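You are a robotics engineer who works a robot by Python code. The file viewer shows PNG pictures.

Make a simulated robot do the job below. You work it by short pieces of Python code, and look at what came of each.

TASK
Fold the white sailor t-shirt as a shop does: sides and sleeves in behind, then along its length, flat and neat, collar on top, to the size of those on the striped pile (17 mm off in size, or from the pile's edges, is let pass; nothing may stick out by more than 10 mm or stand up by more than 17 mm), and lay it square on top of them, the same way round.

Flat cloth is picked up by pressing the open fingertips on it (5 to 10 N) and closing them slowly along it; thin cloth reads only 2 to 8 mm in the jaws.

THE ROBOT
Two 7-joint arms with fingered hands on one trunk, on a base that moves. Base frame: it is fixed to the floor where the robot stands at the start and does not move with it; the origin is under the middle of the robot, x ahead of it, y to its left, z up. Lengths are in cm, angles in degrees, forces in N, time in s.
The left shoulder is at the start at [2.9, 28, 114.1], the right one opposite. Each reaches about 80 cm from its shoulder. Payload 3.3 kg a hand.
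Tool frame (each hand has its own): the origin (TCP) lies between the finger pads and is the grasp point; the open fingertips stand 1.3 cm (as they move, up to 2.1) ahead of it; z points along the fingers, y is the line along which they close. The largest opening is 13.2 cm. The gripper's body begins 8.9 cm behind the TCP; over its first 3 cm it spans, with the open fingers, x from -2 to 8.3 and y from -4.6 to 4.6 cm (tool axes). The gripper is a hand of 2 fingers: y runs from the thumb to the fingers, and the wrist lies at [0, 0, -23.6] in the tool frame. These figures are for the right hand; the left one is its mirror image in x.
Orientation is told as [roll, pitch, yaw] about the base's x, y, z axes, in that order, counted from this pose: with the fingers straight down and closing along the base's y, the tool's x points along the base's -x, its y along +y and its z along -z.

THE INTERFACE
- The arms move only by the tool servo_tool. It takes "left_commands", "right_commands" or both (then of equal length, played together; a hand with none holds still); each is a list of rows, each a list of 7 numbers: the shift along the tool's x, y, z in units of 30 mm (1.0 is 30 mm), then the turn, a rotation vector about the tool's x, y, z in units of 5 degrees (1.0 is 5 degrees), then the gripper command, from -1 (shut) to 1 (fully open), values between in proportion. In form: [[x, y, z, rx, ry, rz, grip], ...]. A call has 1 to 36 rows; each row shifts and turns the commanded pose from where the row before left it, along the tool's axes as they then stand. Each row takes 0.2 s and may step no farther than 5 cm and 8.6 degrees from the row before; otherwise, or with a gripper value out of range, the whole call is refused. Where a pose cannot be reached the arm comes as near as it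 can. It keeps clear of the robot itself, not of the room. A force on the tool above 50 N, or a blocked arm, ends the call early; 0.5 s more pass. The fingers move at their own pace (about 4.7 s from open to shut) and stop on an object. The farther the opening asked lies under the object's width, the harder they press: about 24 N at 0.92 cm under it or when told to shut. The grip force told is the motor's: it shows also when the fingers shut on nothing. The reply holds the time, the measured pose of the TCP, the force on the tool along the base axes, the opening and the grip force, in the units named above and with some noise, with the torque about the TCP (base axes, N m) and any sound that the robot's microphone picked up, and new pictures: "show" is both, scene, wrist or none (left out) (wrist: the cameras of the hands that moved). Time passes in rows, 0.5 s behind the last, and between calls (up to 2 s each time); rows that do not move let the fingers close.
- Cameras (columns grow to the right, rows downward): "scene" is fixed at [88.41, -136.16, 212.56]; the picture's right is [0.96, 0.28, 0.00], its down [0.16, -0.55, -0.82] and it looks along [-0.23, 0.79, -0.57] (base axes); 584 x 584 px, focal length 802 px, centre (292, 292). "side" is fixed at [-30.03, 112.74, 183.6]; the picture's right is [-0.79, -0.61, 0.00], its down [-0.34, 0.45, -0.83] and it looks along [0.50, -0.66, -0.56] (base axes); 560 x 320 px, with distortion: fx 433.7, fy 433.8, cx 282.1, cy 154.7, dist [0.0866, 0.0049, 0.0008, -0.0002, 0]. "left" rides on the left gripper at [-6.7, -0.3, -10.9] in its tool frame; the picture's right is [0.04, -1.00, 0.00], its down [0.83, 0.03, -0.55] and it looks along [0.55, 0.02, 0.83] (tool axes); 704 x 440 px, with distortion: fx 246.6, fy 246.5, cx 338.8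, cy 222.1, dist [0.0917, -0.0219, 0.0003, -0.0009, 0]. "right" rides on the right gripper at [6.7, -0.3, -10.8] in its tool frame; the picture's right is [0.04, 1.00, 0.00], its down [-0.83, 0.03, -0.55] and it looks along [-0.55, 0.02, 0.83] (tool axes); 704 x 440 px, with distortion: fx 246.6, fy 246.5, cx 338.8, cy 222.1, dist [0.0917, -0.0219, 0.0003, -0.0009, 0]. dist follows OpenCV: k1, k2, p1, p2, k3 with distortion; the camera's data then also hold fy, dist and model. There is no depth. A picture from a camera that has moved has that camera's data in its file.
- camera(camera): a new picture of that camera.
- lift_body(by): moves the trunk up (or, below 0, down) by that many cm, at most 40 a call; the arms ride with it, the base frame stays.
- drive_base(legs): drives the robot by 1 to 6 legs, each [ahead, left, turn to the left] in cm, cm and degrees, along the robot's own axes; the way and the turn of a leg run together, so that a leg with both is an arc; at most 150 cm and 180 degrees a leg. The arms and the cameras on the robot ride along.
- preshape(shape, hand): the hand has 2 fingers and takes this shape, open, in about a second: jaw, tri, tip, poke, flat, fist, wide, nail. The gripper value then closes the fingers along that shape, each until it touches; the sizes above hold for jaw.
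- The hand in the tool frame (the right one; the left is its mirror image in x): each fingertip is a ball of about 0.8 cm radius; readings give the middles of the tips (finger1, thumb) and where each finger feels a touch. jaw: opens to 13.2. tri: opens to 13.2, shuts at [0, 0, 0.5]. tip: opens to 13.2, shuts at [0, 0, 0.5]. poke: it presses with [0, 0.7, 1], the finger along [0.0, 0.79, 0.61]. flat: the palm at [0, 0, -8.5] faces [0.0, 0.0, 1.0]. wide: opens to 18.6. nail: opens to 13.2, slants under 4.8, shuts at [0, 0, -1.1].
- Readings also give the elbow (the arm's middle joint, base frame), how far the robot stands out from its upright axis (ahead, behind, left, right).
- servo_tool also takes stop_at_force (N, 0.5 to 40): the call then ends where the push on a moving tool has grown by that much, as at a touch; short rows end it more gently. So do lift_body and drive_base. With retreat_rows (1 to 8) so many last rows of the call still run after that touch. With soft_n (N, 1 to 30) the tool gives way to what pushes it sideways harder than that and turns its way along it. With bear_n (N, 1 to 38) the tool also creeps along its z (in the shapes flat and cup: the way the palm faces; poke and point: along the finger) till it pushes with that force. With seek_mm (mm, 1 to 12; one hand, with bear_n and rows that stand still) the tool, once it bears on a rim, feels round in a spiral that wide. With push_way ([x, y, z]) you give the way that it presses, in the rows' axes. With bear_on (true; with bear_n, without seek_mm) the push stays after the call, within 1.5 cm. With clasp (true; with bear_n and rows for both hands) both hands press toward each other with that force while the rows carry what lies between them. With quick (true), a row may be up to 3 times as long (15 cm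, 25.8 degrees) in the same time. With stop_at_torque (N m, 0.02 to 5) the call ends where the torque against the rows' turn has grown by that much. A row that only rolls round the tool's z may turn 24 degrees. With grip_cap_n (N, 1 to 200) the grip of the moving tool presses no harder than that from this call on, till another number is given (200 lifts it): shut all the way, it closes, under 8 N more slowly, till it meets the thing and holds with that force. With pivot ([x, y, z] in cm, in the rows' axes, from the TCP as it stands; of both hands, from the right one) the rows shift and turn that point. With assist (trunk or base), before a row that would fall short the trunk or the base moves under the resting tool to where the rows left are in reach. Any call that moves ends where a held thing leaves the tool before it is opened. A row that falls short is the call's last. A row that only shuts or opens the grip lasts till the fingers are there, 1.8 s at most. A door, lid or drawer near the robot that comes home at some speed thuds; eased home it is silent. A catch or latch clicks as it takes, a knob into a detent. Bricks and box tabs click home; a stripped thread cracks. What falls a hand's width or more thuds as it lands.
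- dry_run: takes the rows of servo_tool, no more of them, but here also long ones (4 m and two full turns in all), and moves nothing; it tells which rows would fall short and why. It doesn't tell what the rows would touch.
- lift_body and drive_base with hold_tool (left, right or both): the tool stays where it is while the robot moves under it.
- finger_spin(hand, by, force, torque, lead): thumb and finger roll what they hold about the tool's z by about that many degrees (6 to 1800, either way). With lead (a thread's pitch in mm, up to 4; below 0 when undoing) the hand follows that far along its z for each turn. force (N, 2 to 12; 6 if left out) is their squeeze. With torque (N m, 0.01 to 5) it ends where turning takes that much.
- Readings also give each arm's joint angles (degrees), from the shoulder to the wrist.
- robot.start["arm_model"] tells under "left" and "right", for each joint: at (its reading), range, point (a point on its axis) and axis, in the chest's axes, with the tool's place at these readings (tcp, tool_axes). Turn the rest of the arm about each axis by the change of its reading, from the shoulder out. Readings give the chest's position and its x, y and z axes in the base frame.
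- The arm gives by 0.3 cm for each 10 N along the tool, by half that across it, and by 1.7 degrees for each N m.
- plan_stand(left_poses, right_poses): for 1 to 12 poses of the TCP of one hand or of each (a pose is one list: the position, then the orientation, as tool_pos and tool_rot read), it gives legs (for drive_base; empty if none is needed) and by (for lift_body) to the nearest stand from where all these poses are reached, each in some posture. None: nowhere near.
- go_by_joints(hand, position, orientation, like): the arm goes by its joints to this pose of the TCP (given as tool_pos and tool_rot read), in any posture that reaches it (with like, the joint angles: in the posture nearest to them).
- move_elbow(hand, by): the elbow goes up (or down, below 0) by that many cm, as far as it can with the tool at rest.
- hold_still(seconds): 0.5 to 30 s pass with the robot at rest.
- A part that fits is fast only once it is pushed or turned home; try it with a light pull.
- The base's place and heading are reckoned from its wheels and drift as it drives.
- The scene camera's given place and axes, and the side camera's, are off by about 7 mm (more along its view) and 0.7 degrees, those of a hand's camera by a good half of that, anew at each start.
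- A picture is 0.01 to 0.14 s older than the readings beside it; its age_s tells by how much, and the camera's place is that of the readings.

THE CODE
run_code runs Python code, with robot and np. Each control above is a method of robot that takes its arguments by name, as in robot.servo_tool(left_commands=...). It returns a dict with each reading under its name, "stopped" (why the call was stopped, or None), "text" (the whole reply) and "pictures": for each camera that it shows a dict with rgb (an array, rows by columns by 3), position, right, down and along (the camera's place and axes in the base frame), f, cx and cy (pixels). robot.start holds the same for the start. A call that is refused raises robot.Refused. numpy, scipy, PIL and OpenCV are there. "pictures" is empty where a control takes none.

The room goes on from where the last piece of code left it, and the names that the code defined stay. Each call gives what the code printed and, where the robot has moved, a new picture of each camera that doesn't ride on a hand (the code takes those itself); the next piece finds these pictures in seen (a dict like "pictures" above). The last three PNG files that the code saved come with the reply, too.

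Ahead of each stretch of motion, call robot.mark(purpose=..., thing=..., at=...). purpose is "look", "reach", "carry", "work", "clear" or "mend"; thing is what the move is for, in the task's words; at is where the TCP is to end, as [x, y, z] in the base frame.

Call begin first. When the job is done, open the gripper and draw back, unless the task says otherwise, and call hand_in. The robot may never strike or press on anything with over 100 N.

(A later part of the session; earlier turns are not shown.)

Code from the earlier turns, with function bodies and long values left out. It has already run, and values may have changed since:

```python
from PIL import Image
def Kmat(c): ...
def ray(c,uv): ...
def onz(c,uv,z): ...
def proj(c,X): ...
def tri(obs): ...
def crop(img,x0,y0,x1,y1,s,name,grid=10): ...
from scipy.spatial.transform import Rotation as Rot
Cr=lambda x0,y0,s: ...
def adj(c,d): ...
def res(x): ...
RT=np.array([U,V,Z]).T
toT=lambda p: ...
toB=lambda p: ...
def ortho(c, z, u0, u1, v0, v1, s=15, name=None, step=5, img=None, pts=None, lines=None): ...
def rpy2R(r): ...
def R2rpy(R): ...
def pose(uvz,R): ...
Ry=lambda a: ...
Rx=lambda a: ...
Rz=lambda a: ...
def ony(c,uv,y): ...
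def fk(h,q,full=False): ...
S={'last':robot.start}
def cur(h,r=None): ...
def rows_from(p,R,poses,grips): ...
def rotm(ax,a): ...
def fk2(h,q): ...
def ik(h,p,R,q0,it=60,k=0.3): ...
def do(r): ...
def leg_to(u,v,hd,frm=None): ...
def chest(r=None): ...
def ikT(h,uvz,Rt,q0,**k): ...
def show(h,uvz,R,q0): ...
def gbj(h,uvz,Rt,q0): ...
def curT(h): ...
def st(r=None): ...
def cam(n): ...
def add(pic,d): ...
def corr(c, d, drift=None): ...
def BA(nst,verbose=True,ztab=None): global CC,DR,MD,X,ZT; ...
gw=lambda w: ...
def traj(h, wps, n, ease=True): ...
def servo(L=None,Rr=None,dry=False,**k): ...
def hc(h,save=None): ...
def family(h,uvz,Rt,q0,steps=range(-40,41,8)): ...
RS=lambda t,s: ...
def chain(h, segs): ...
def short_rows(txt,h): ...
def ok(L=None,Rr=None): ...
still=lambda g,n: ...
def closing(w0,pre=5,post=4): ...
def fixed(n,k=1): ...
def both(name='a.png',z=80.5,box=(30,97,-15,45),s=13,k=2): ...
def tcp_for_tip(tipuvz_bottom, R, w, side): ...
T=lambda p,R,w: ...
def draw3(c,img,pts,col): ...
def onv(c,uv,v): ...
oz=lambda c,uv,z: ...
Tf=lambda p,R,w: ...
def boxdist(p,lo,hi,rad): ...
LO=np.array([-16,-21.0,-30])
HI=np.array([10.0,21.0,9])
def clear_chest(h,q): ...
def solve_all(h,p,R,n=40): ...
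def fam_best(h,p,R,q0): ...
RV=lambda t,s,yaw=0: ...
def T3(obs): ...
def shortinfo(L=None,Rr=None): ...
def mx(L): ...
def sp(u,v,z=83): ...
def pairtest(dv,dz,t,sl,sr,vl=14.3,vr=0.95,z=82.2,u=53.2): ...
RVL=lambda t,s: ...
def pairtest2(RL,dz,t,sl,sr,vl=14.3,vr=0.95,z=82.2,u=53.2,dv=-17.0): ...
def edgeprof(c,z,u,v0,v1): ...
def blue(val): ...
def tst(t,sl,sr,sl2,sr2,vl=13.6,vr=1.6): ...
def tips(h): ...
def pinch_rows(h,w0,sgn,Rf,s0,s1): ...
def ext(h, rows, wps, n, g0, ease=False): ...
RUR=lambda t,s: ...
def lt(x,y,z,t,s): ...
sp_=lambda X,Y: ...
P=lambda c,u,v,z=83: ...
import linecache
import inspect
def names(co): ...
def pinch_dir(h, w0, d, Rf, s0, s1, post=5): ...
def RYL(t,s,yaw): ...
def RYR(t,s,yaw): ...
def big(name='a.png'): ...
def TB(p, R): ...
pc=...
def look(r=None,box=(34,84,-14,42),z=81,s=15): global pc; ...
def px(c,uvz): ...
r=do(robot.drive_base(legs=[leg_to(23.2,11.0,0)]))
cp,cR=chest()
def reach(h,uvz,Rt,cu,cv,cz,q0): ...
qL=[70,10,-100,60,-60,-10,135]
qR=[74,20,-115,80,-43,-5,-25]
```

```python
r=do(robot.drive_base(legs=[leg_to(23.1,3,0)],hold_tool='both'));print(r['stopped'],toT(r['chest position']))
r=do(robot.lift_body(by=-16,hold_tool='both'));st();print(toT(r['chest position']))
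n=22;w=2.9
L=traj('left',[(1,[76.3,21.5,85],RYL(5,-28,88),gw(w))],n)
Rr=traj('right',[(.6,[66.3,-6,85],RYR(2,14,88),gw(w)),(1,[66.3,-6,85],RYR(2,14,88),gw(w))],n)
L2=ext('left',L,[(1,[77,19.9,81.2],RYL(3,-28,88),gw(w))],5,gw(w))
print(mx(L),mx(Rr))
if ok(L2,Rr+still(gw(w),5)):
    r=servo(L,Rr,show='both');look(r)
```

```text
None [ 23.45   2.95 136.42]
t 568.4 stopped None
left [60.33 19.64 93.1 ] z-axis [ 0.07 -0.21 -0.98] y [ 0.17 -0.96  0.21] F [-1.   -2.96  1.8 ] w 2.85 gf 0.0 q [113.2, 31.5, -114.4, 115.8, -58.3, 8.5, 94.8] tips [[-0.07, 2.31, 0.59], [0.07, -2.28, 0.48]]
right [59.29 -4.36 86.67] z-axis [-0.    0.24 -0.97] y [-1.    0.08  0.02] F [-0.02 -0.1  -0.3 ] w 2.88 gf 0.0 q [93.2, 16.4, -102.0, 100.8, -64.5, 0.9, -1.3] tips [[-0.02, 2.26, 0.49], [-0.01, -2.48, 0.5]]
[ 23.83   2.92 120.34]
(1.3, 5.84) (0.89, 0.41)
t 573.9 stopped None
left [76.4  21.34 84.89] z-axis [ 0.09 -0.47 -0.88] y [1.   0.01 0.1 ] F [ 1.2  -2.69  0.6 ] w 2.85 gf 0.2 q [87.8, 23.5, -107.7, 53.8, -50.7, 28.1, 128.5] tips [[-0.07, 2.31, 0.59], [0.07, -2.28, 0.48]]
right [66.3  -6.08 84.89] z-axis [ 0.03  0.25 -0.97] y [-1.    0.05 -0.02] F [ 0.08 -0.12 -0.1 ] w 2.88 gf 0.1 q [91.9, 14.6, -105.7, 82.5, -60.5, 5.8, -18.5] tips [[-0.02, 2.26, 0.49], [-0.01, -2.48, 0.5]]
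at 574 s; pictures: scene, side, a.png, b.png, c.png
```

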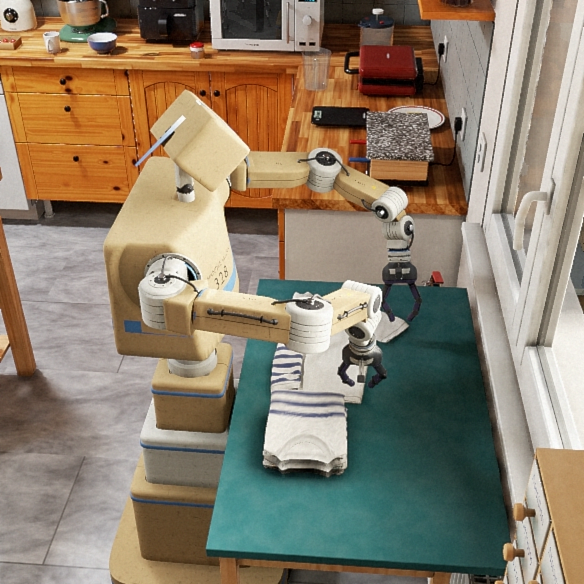

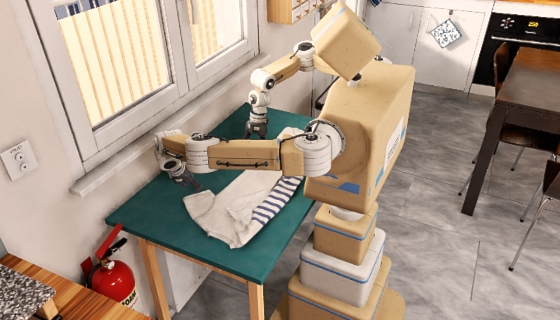

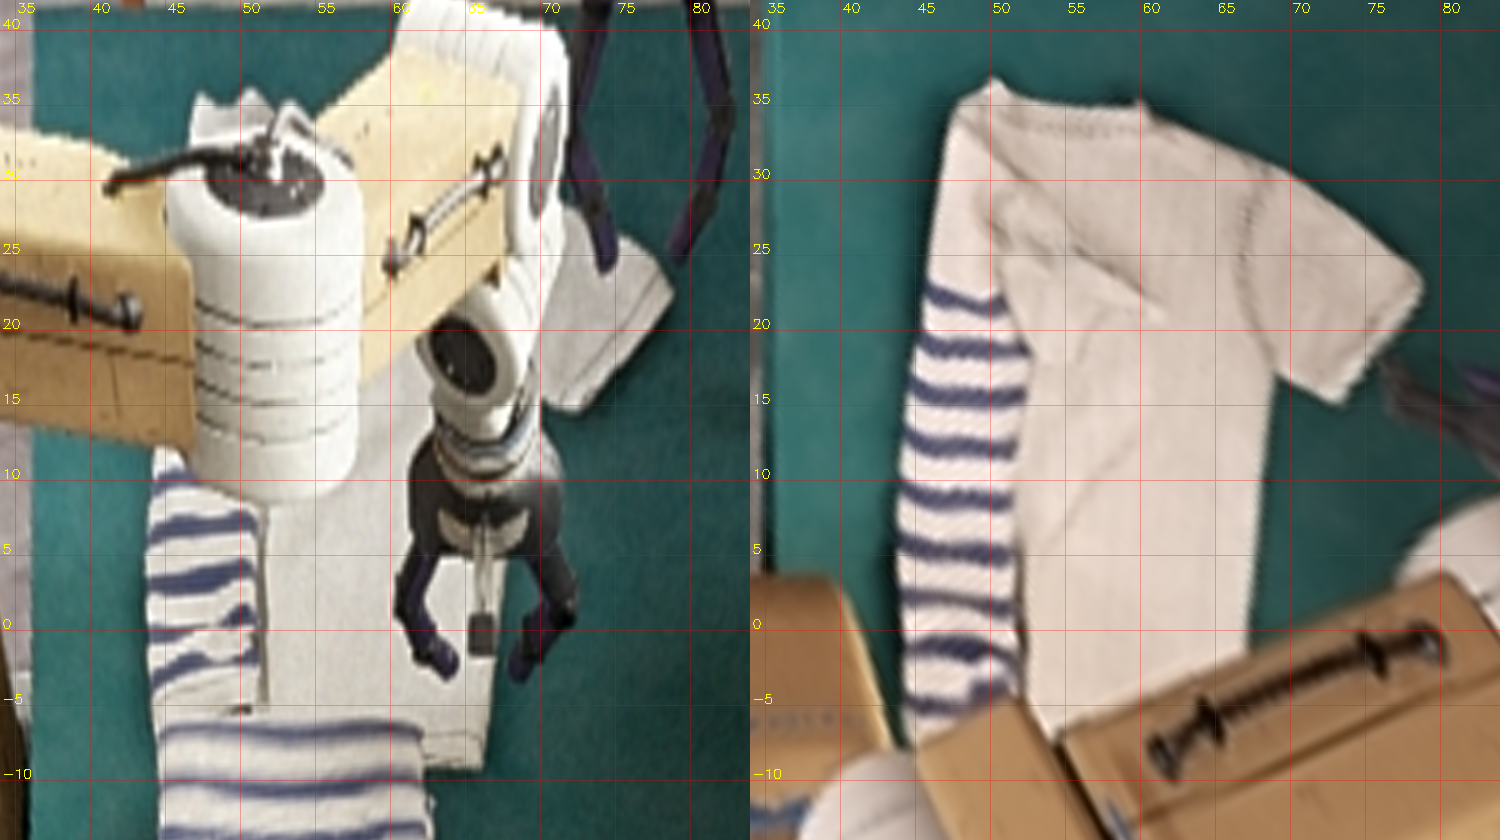

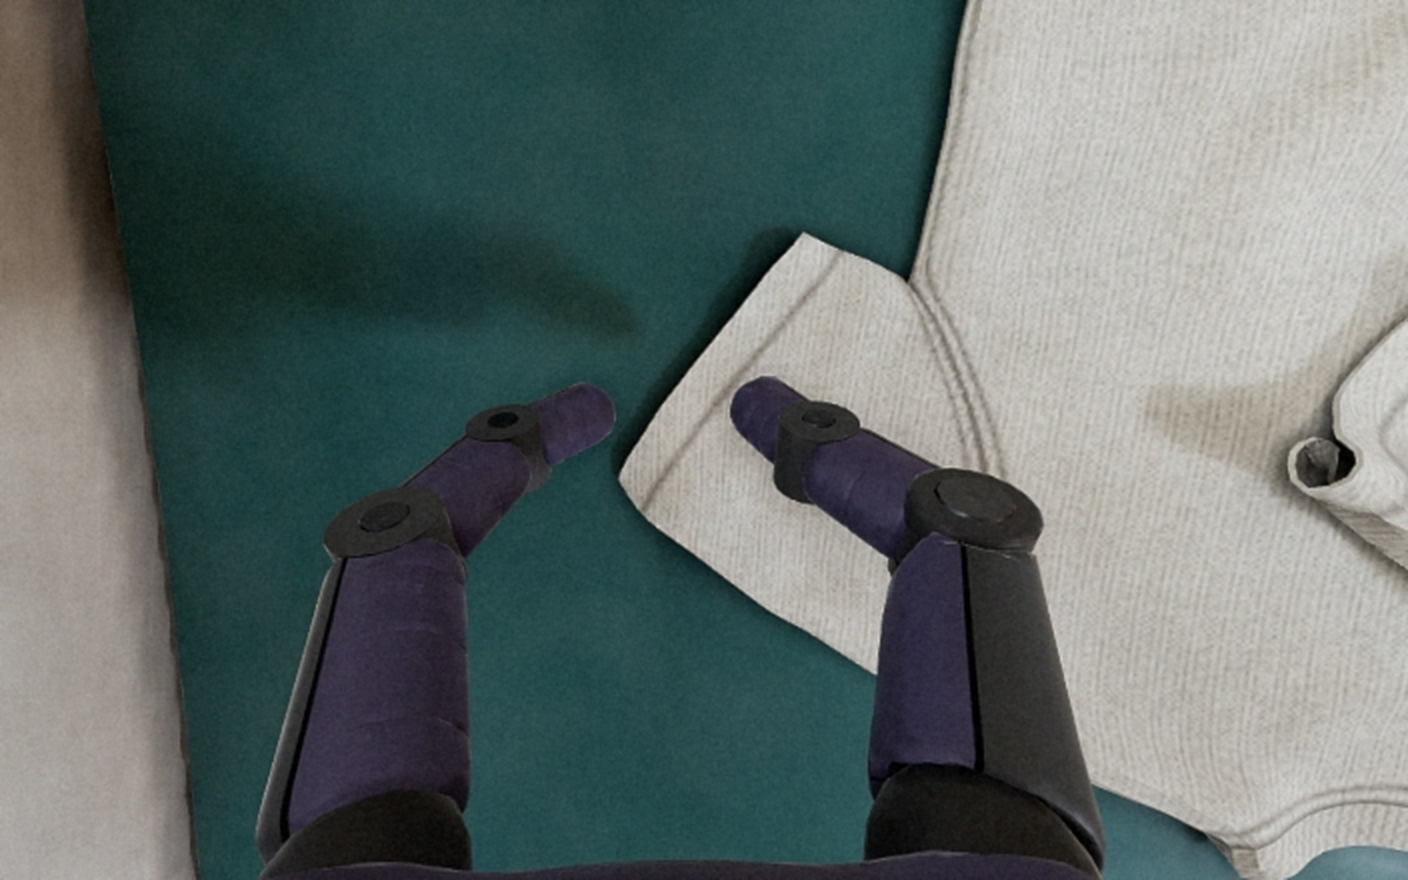

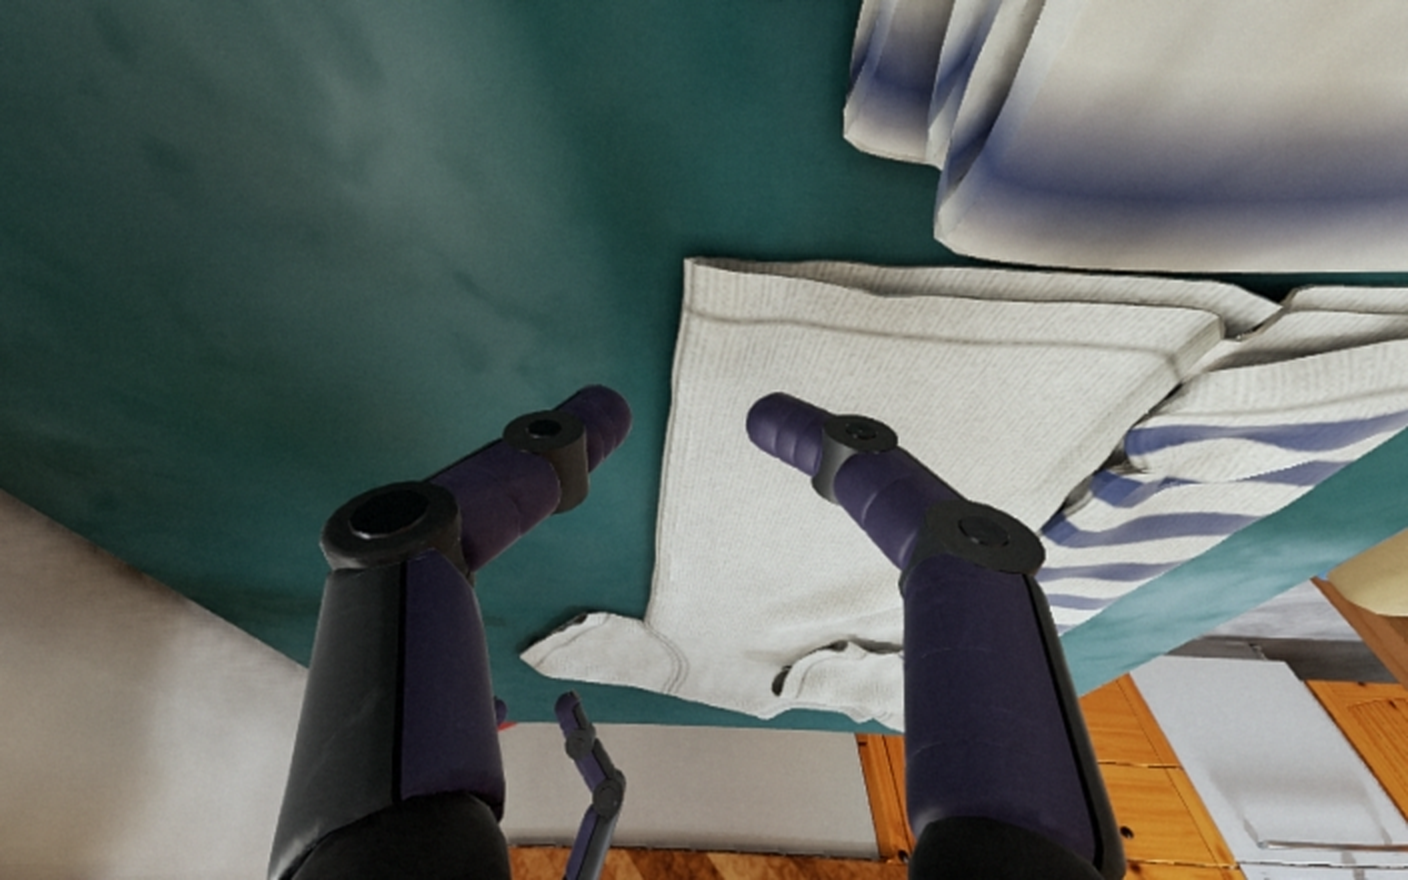

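```python
import inspect
print(curT('left'),curT('right'))
print(tips('left'),tips('right'))
```

```text
(array([76.4 , 21.34, 84.89]), array([[ 0.04,  1.  ,  0.09],
       [ 0.88,  0.01, -0.47],
       [-0.47,  0.1 , -0.88]])) (array([66.3 , -6.08, 84.89]), array([[-0.04, -1.  ,  0.03],
       [-0.97,  0.05,  0.25],
       [-0.25, -0.02, -0.97]]))
[array([78.75, 21.03, 84.62]), array([74.18, 21.16, 84.22])] [array([64.06, -5.83, 84.37]), array([68.8 , -6.07, 84.46])]
at 574 s; pictures: none, as the robot has not moved
```

```python
look(box=(34,90,-16,42),z=80.8,s=13)
```

```text
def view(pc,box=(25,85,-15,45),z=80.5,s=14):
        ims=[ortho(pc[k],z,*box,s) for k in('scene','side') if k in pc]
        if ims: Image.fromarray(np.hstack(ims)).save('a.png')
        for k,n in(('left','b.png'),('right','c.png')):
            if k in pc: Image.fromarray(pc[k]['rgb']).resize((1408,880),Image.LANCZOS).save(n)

at 574 s; pictures: a.png, b.png, c.png
```

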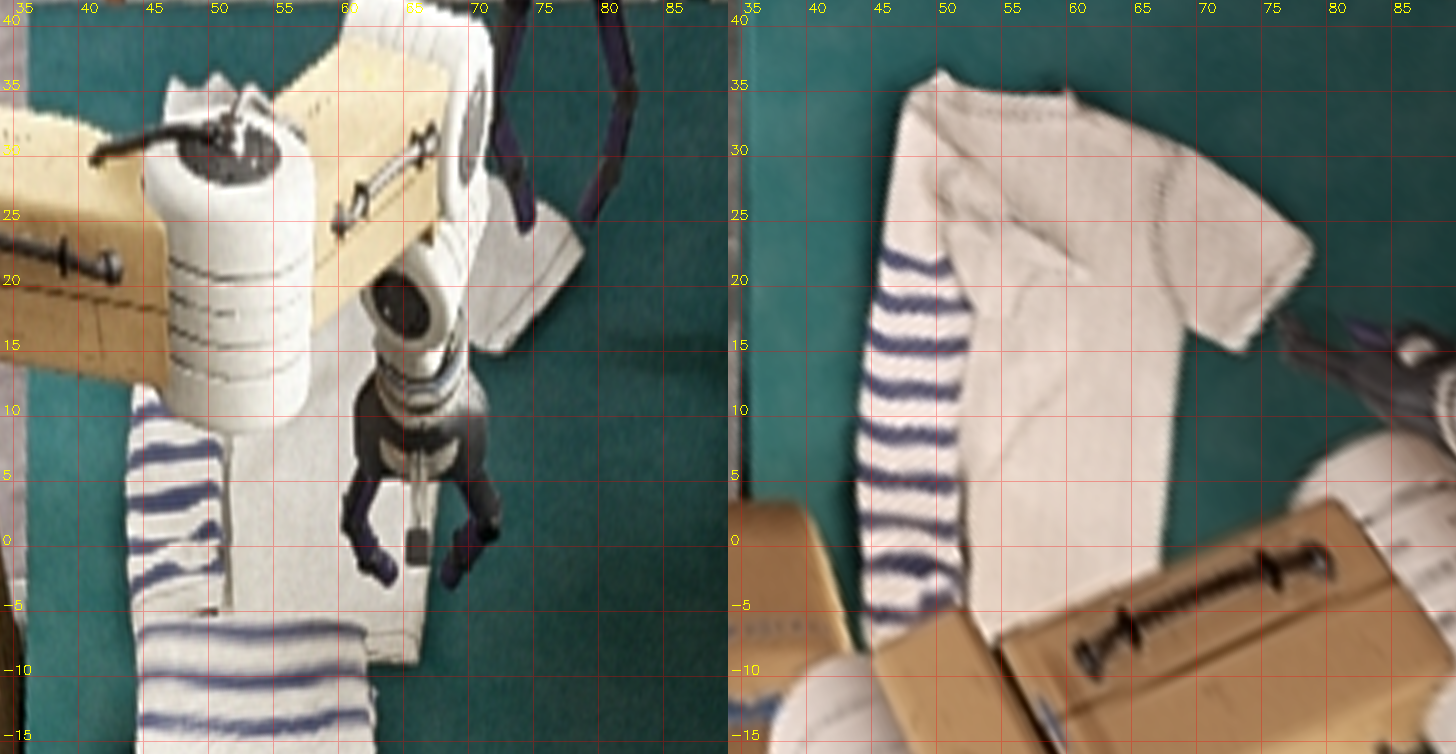

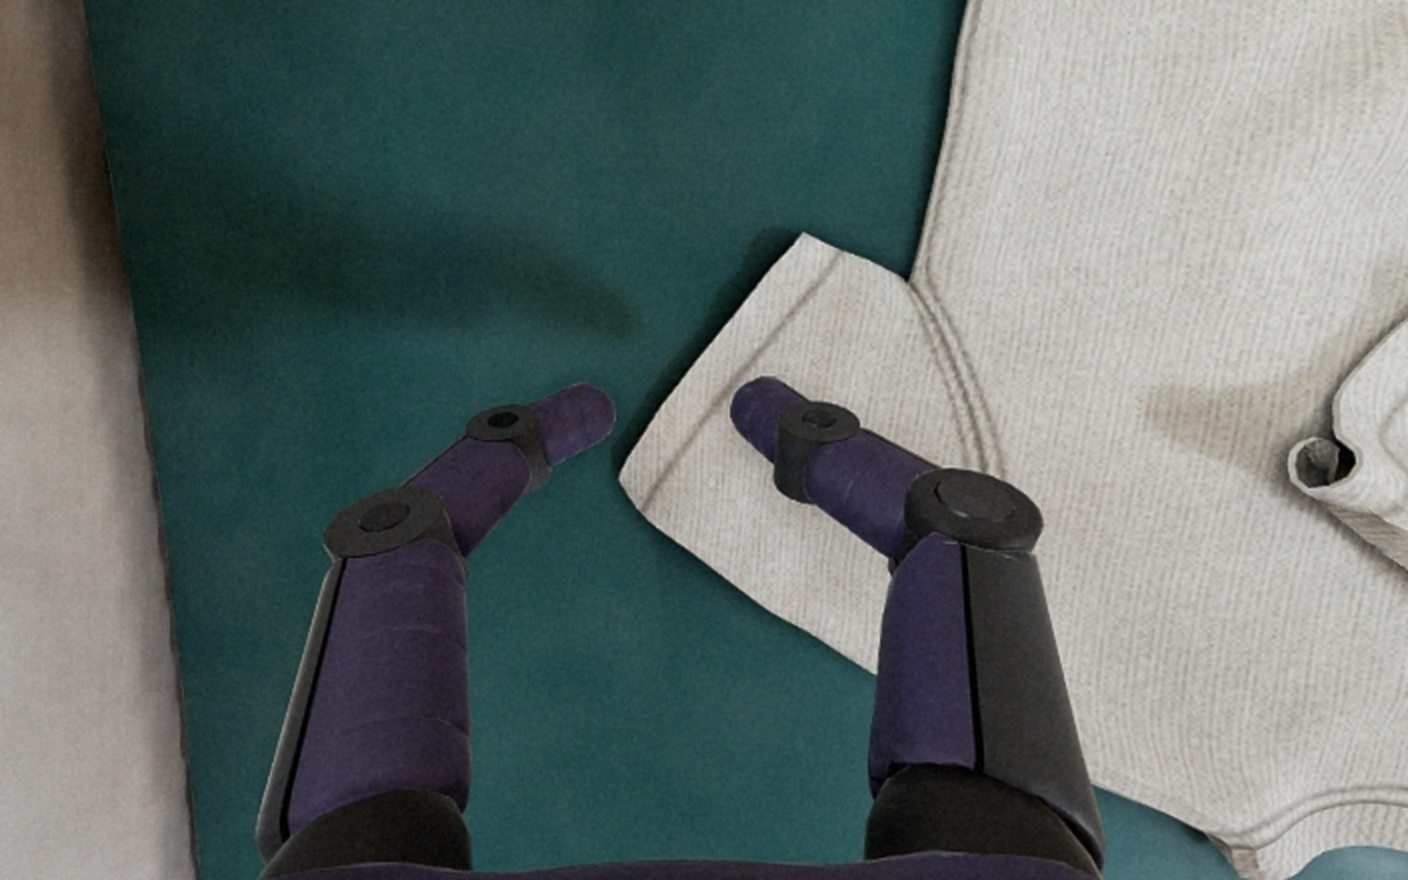

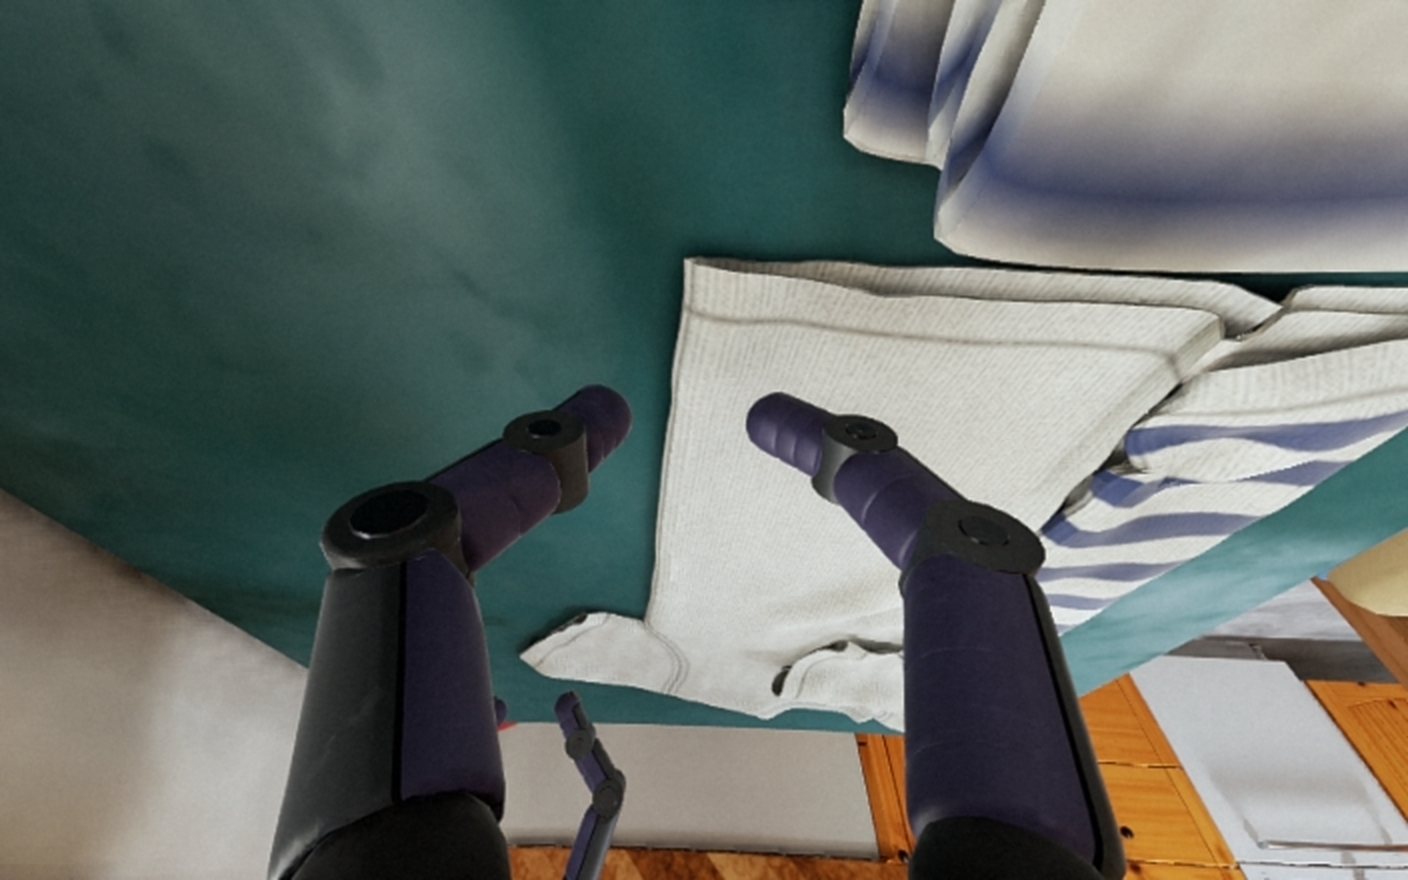

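```python
A=ortho(pc['left'],80.7,50,86,4,38,22,step=2);B=ortho(pc['right'],80.7,40,76,-14,20,22,step=2)
Image.fromarray(np.hstack([A,B])).save('a.png')
print(S['last']['left_joint angles'],S['last']['right_joint angles'])
am=robot.start['arm_model']
print([j['range'] for j in am['left']['joints']] if 'joints' in am['left'] else am['left'])
```

```text
[87.8, 23.5, -107.7, 53.8, -50.7, 28.1, 128.5] [91.9, 14.6, -105.7, 82.5, -60.5, 5.8, -18.5]
{'at': [144.06, 45.4, -107.84, 129.44, -83.58, 39.83, -99.32], 'range': [[-66.0, 170.0], [-23.0, 147.0], [-147.0, 147.0], [2.0, 144.0], [-84.0, 84.0], [-115.0, 115.0], [-172.0, 172.0]], 'point': [[1.67, 21.21, 0.12], [1.67, 27.82, 0.13], [5.26, 34.03, 5.12], [15.45, 46.63, 17.8], [22.21, 27.8, 18.19], [26.93, 28.56, 12.97], [27.19, 28.57, 7.48]], 'axis': [[0.0001, -1.0, -0.0018], [-0.8113, -0.0011, 0.5847], [-0.4105, -0.7111, -0.5709], [0.6447, 0.2165, -0.7332], [-0.7267, -0.1242, -0.6756], [-0.1638, 0.9865, -0.0052], [-0.0469, -0.0025, 0.9989]], 'slides': [False, False, False, False, False, False, False], 'tcp': [28.04, 28.62, -10.64], 'tool_axes': [[-0.9989, -0.0019, -0.0469], [-0.002, 1.0, 0.0024], [0.0469, 0.0025, -0.9989]]}
at 574 s; pictures: a.png
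```

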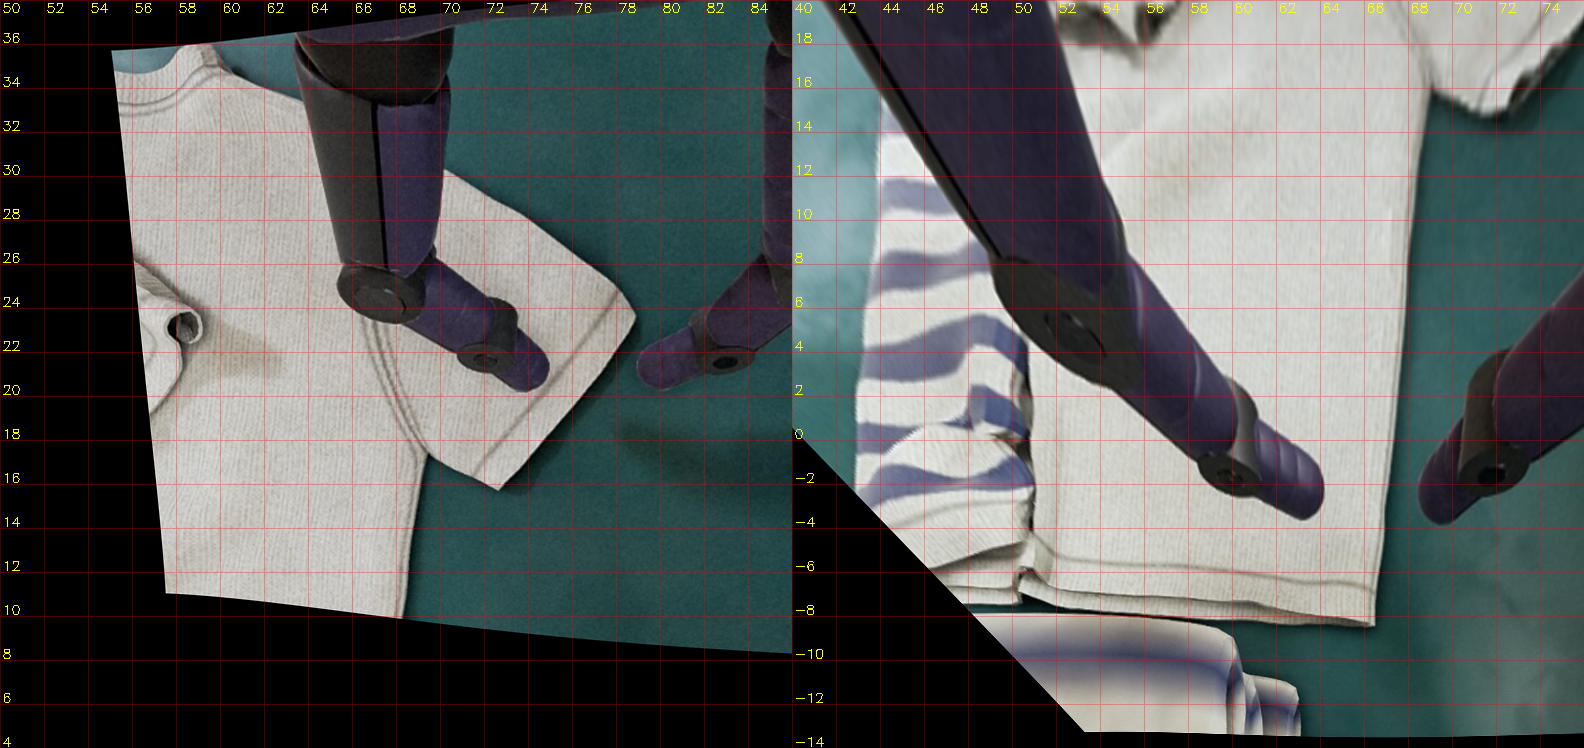

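```python
print(toT(S['last']['left_force']),toT(S['last']['right_force']))
RL=RYL(2,-28,88);RRr=RYR(1,12,88)
pL=tcp_for_tip((74.7,20.5,81.35),RL,2.9,-1);pR=tcp_for_tip((64.6,-5.2,81.1),RRr,2.9,+1)
print(pL,pR)
L=traj('left',[(1,pL,RL,gw(2.9))],5);Rr=traj('right',[(1,pR,RRr,gw(2.9))],5)
print(mx(L),mx(Rr))
if ok(L,Rr):
    robot.mark(purpose='reach',thing='far sleeve cuff and far side of the white sailor t-shirt',at=list(map(float,toB(pL))))
    r=servo(L,Rr,show='wrist')
    print(tips('left'),tips('right'))
    look(r,box=(34,90,-16,42),z=80.8,s=13)
```

```text
[ 1.2  -2.69  0.6 ] [ 0.08 -0.12 -0.1 ]
[76.98 20.7  82.7 ] [66.89 -5.39 82.41]
(0.74, 0.98) (0.82, 0.76)
t 576.2 stopped None
left [76.97 20.76 82.76] z-axis [ 0.03 -0.47 -0.88] y [ 1.   -0.02  0.05] F [ 1.08 -2.77  1.1 ] w 2.85 gf 0.0 q [85.3, 13.8, -115.3, 36.3, -49.6, 40.3, 125.1] tips [[-0.07, 2.31, 0.59], [0.07, -2.28, 0.48]]
right [66.9  -5.38 82.43] z-axis [ 0.02  0.21 -0.98] y [-1.    0.03 -0.02] F [ 0.06 -0.22 -0.3 ] w 2.88 gf 0.0 q [89.6, 9.5, -108.3, 75.0, -59.9, 6.3, -21.4] tips [[-0.02, 2.26, 0.49], [-0.01, -2.48, 0.5]]
[array([79.29, 20.38, 82.38]), array([74.71, 20.63, 82.2 ])] [array([64.66, -5.19, 81.91]), array([69.39, -5.34, 81.99])]
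at 576 s; pictures: scene, side, a.png, b.png, c.png
```

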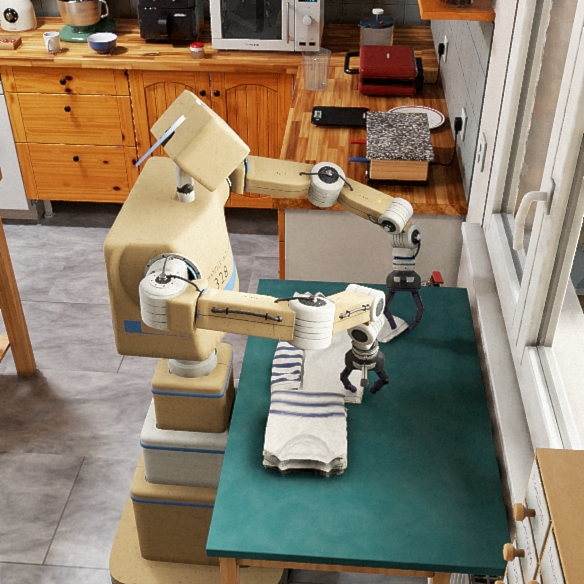

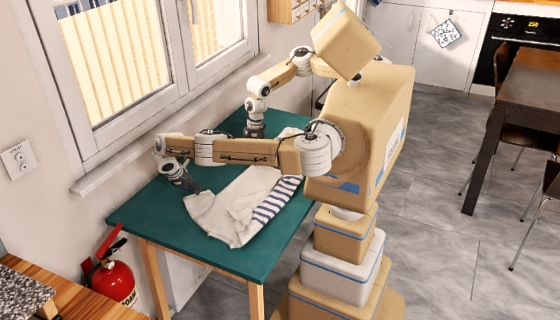

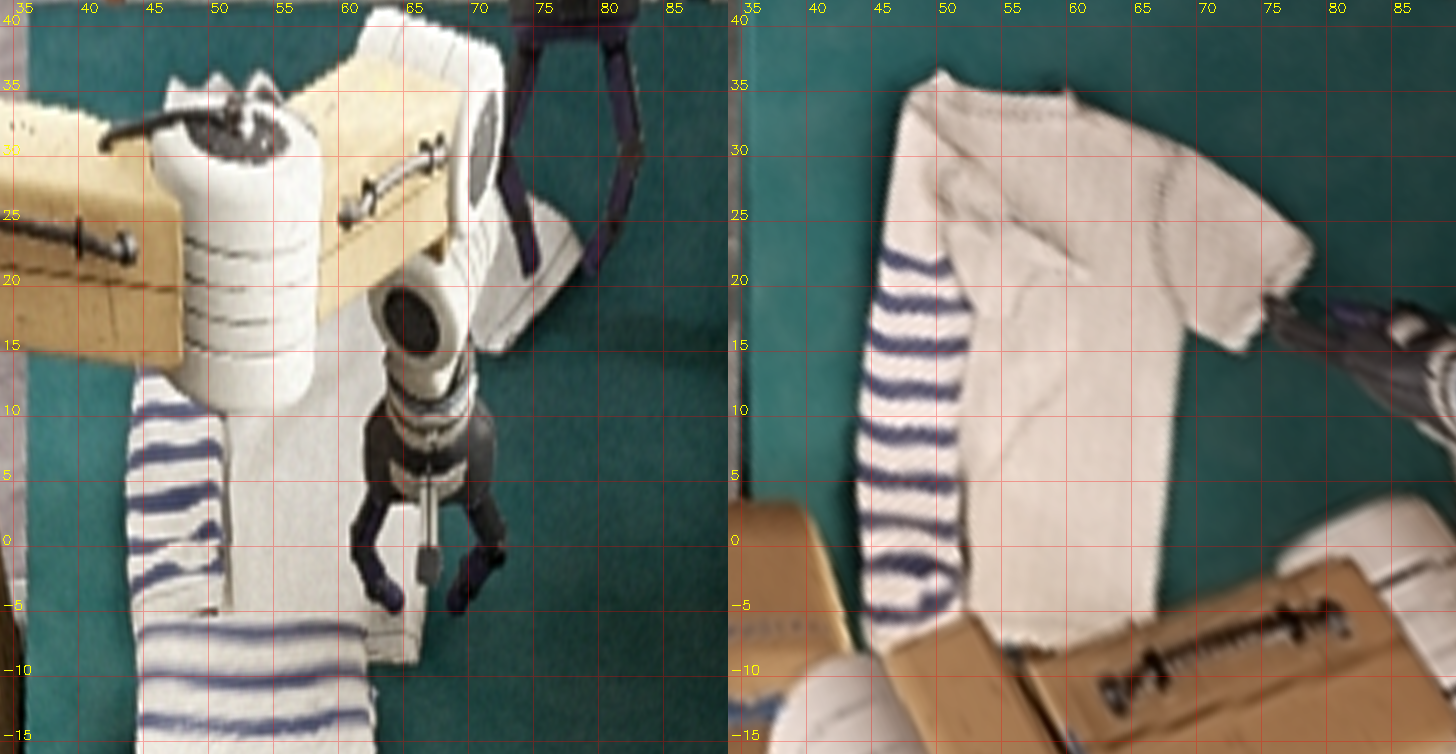

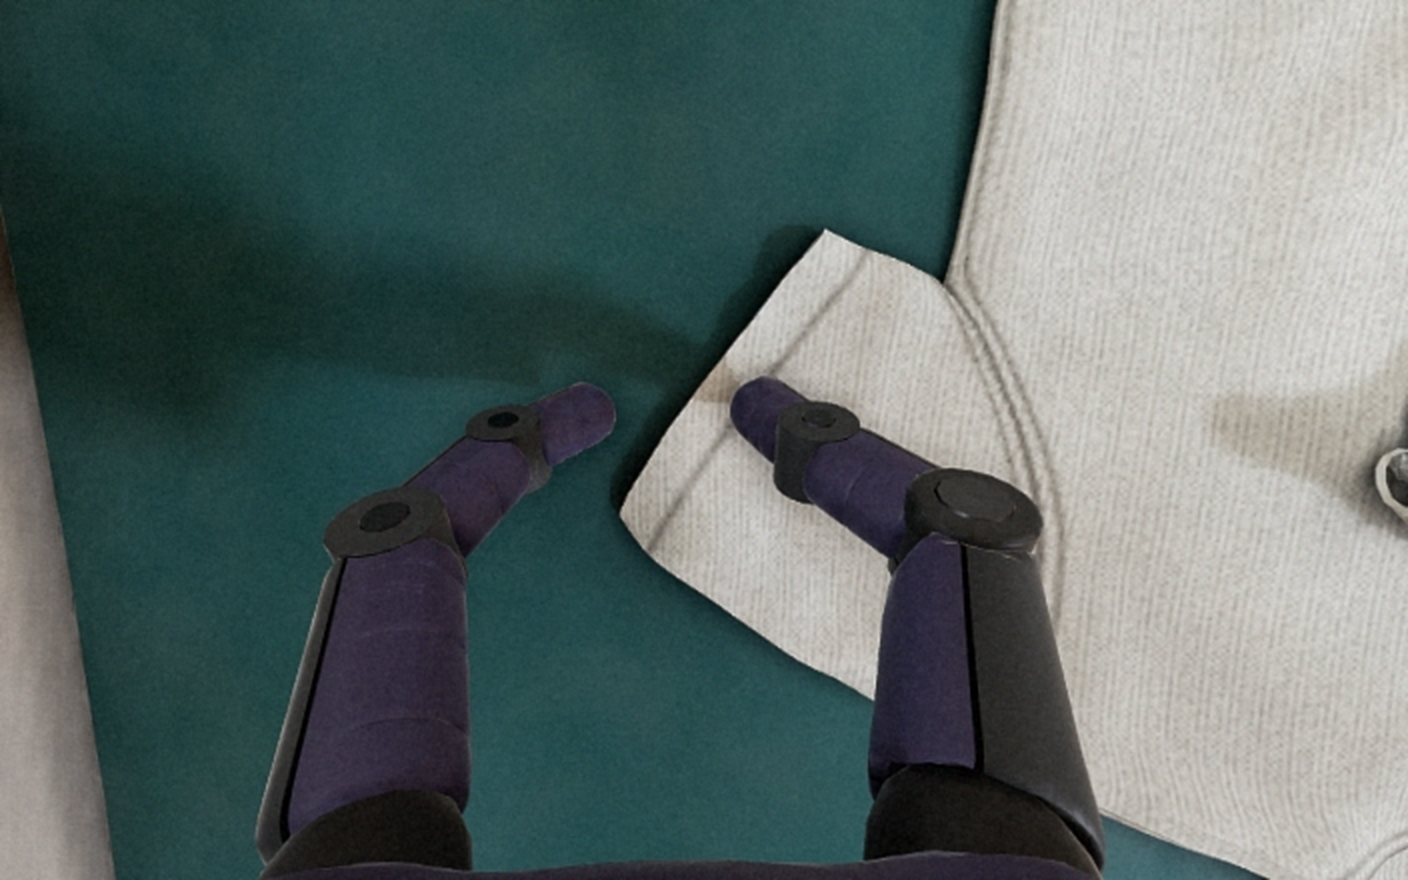

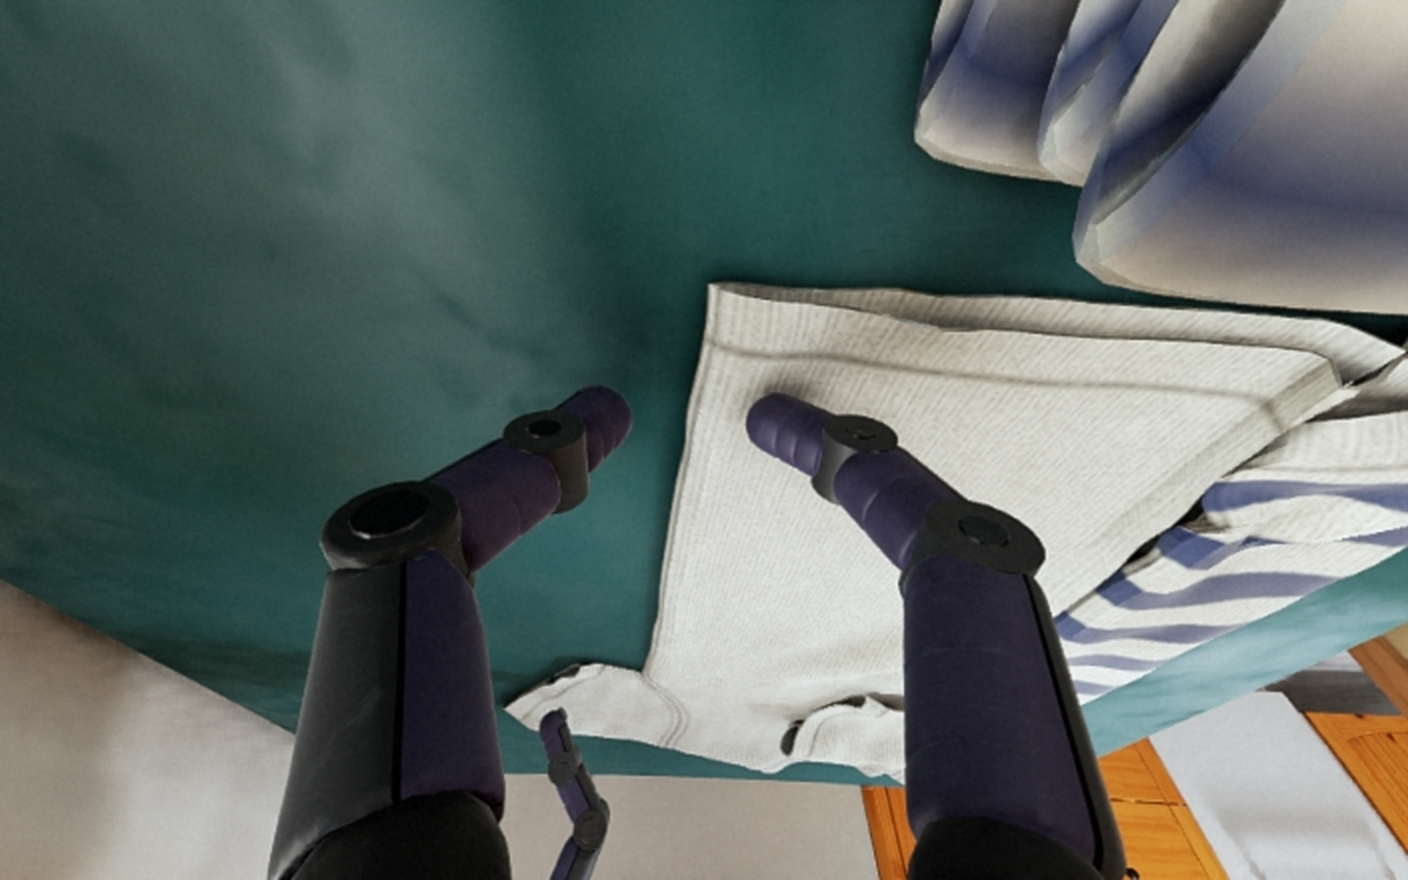

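```python
pL0,_=curT('left');pR0,_=curT('right')
# reach check for the deepest pose
Lt=traj('left',[(1,pL0+[0,-0.4,-1.35],RYL(2,-28,88),gw(2.9))],3)
Lt=ext('left',Lt,[(1,pL0+[-0.9,-0.4,-1.35],RYL(8,-28,88),gw(2.9))],3,gw(2.9))
print(ok(Lt,None))
def pinch_from(h,p1,R1,w0,d,Rf,a0,a1,npre=3,nbear=4,post=5):
    # descend to p1, let the press build up, then close with the tip on side d standing still
    p0,Ra=curT(h);d=np.array(d,float)
    poses=[];gs=[]
    for i in range(npre):
        f=(i+1)/npre
        poses.append((p0+(p1-p0)*f,Rot.from_rotvec(Rot.from_matrix(R1@Ra.T).as_rotvec()*f).as_matrix()@Ra));gs.append(gw(w0))
    for i in range(nbear): poses.append((p1,R1));gs.append(gw(w0))
    ws=[];w=w0
    while w-0.36>1.15:
        w-=0.36;ws+=[w,w]
    for i,w_ in enumerate(ws):
        f=(1/(w_+1.7)-1/(w0+1.7))/(1/(ws[-1]+1.7)-1/(w0+1.7))
        poses.append((p1+d*(i+1)*0.09,Rf(a0+(a1-a0)*f)));gs.append(gw(w_))
    return rows_from(p0,Ra,poses,gs)+still(-1,post)
L=pinch_from('left',pL0+[0,-0.1,-0.55],RYL(1.5,-28,88),2.9,[-1,0,0],lambda a:RYL(a,-28,88),1.5,8)
Rr=pinch_from('right',pR0+[0,0,-0.3],RYR(1.5,12,88),2.9,[-1,0,0],lambda a:RYR(a,12,88),1.5,8)
print(len(L),mx(L),mx(Rr))
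if ok(Lt,None) and ok(L,Rr):
    robot.mark(purpose='reach',thing='far sleeve cuff and far side of the white sailor t-shirt',at=list(map(float,toB(pL0+[-0.7,-0.4,-1]))))
    t0=S['last']['t']
    r=servo(L,Rr,bear_n=6,show='wrist')
    print(r['t']-t0,tips('left'),tips('right'))
    look(r,box=(34,90,-16,42),z=80.8,s=13)
```

```text
True
20 (0.19, 2.12) (0.1, 2.12)
t 581.3 stopped None
left [76.1  20.13 81.5 ] z-axis [ 0.14 -0.47 -0.87] y [0.99 0.03 0.14] F [-0.35 -2.28  8.3 ] w 0.0 gf 24.1 q [81.5, 24.1, -102.8, 55.5, -47.7, 20.2, 127.5] tips [[0.03, 0.65, 0.6], [-0.02, -0.15, 0.43]]
right [66.18 -5.13 81.11] z-axis [ 0.14  0.2  -0.97] y [-0.99  0.07 -0.13] F [-0.53 -1.63  6.1 ] w 0.99 gf 24.0 q [87.4, 11.7, -108.1, 84.1, -57.3, -6.0, -15.3] tips [[-0.12, 0.29, -0.02], [0.01, -0.74, 0.05]]
left_mean force [0.21, -2.78, 7.27]
right_mean force [-0.35, -1.63, 5.98]
5.099999999999909 [array([76.83, 19.9 , 81.05]), array([76.01, 19.9 , 81.11])] [array([65.89, -4.99, 81.12]), array([66.92, -5.18, 81.15])]
at 581 s; pictures: scene, side, a.png, b.png, c.png
```

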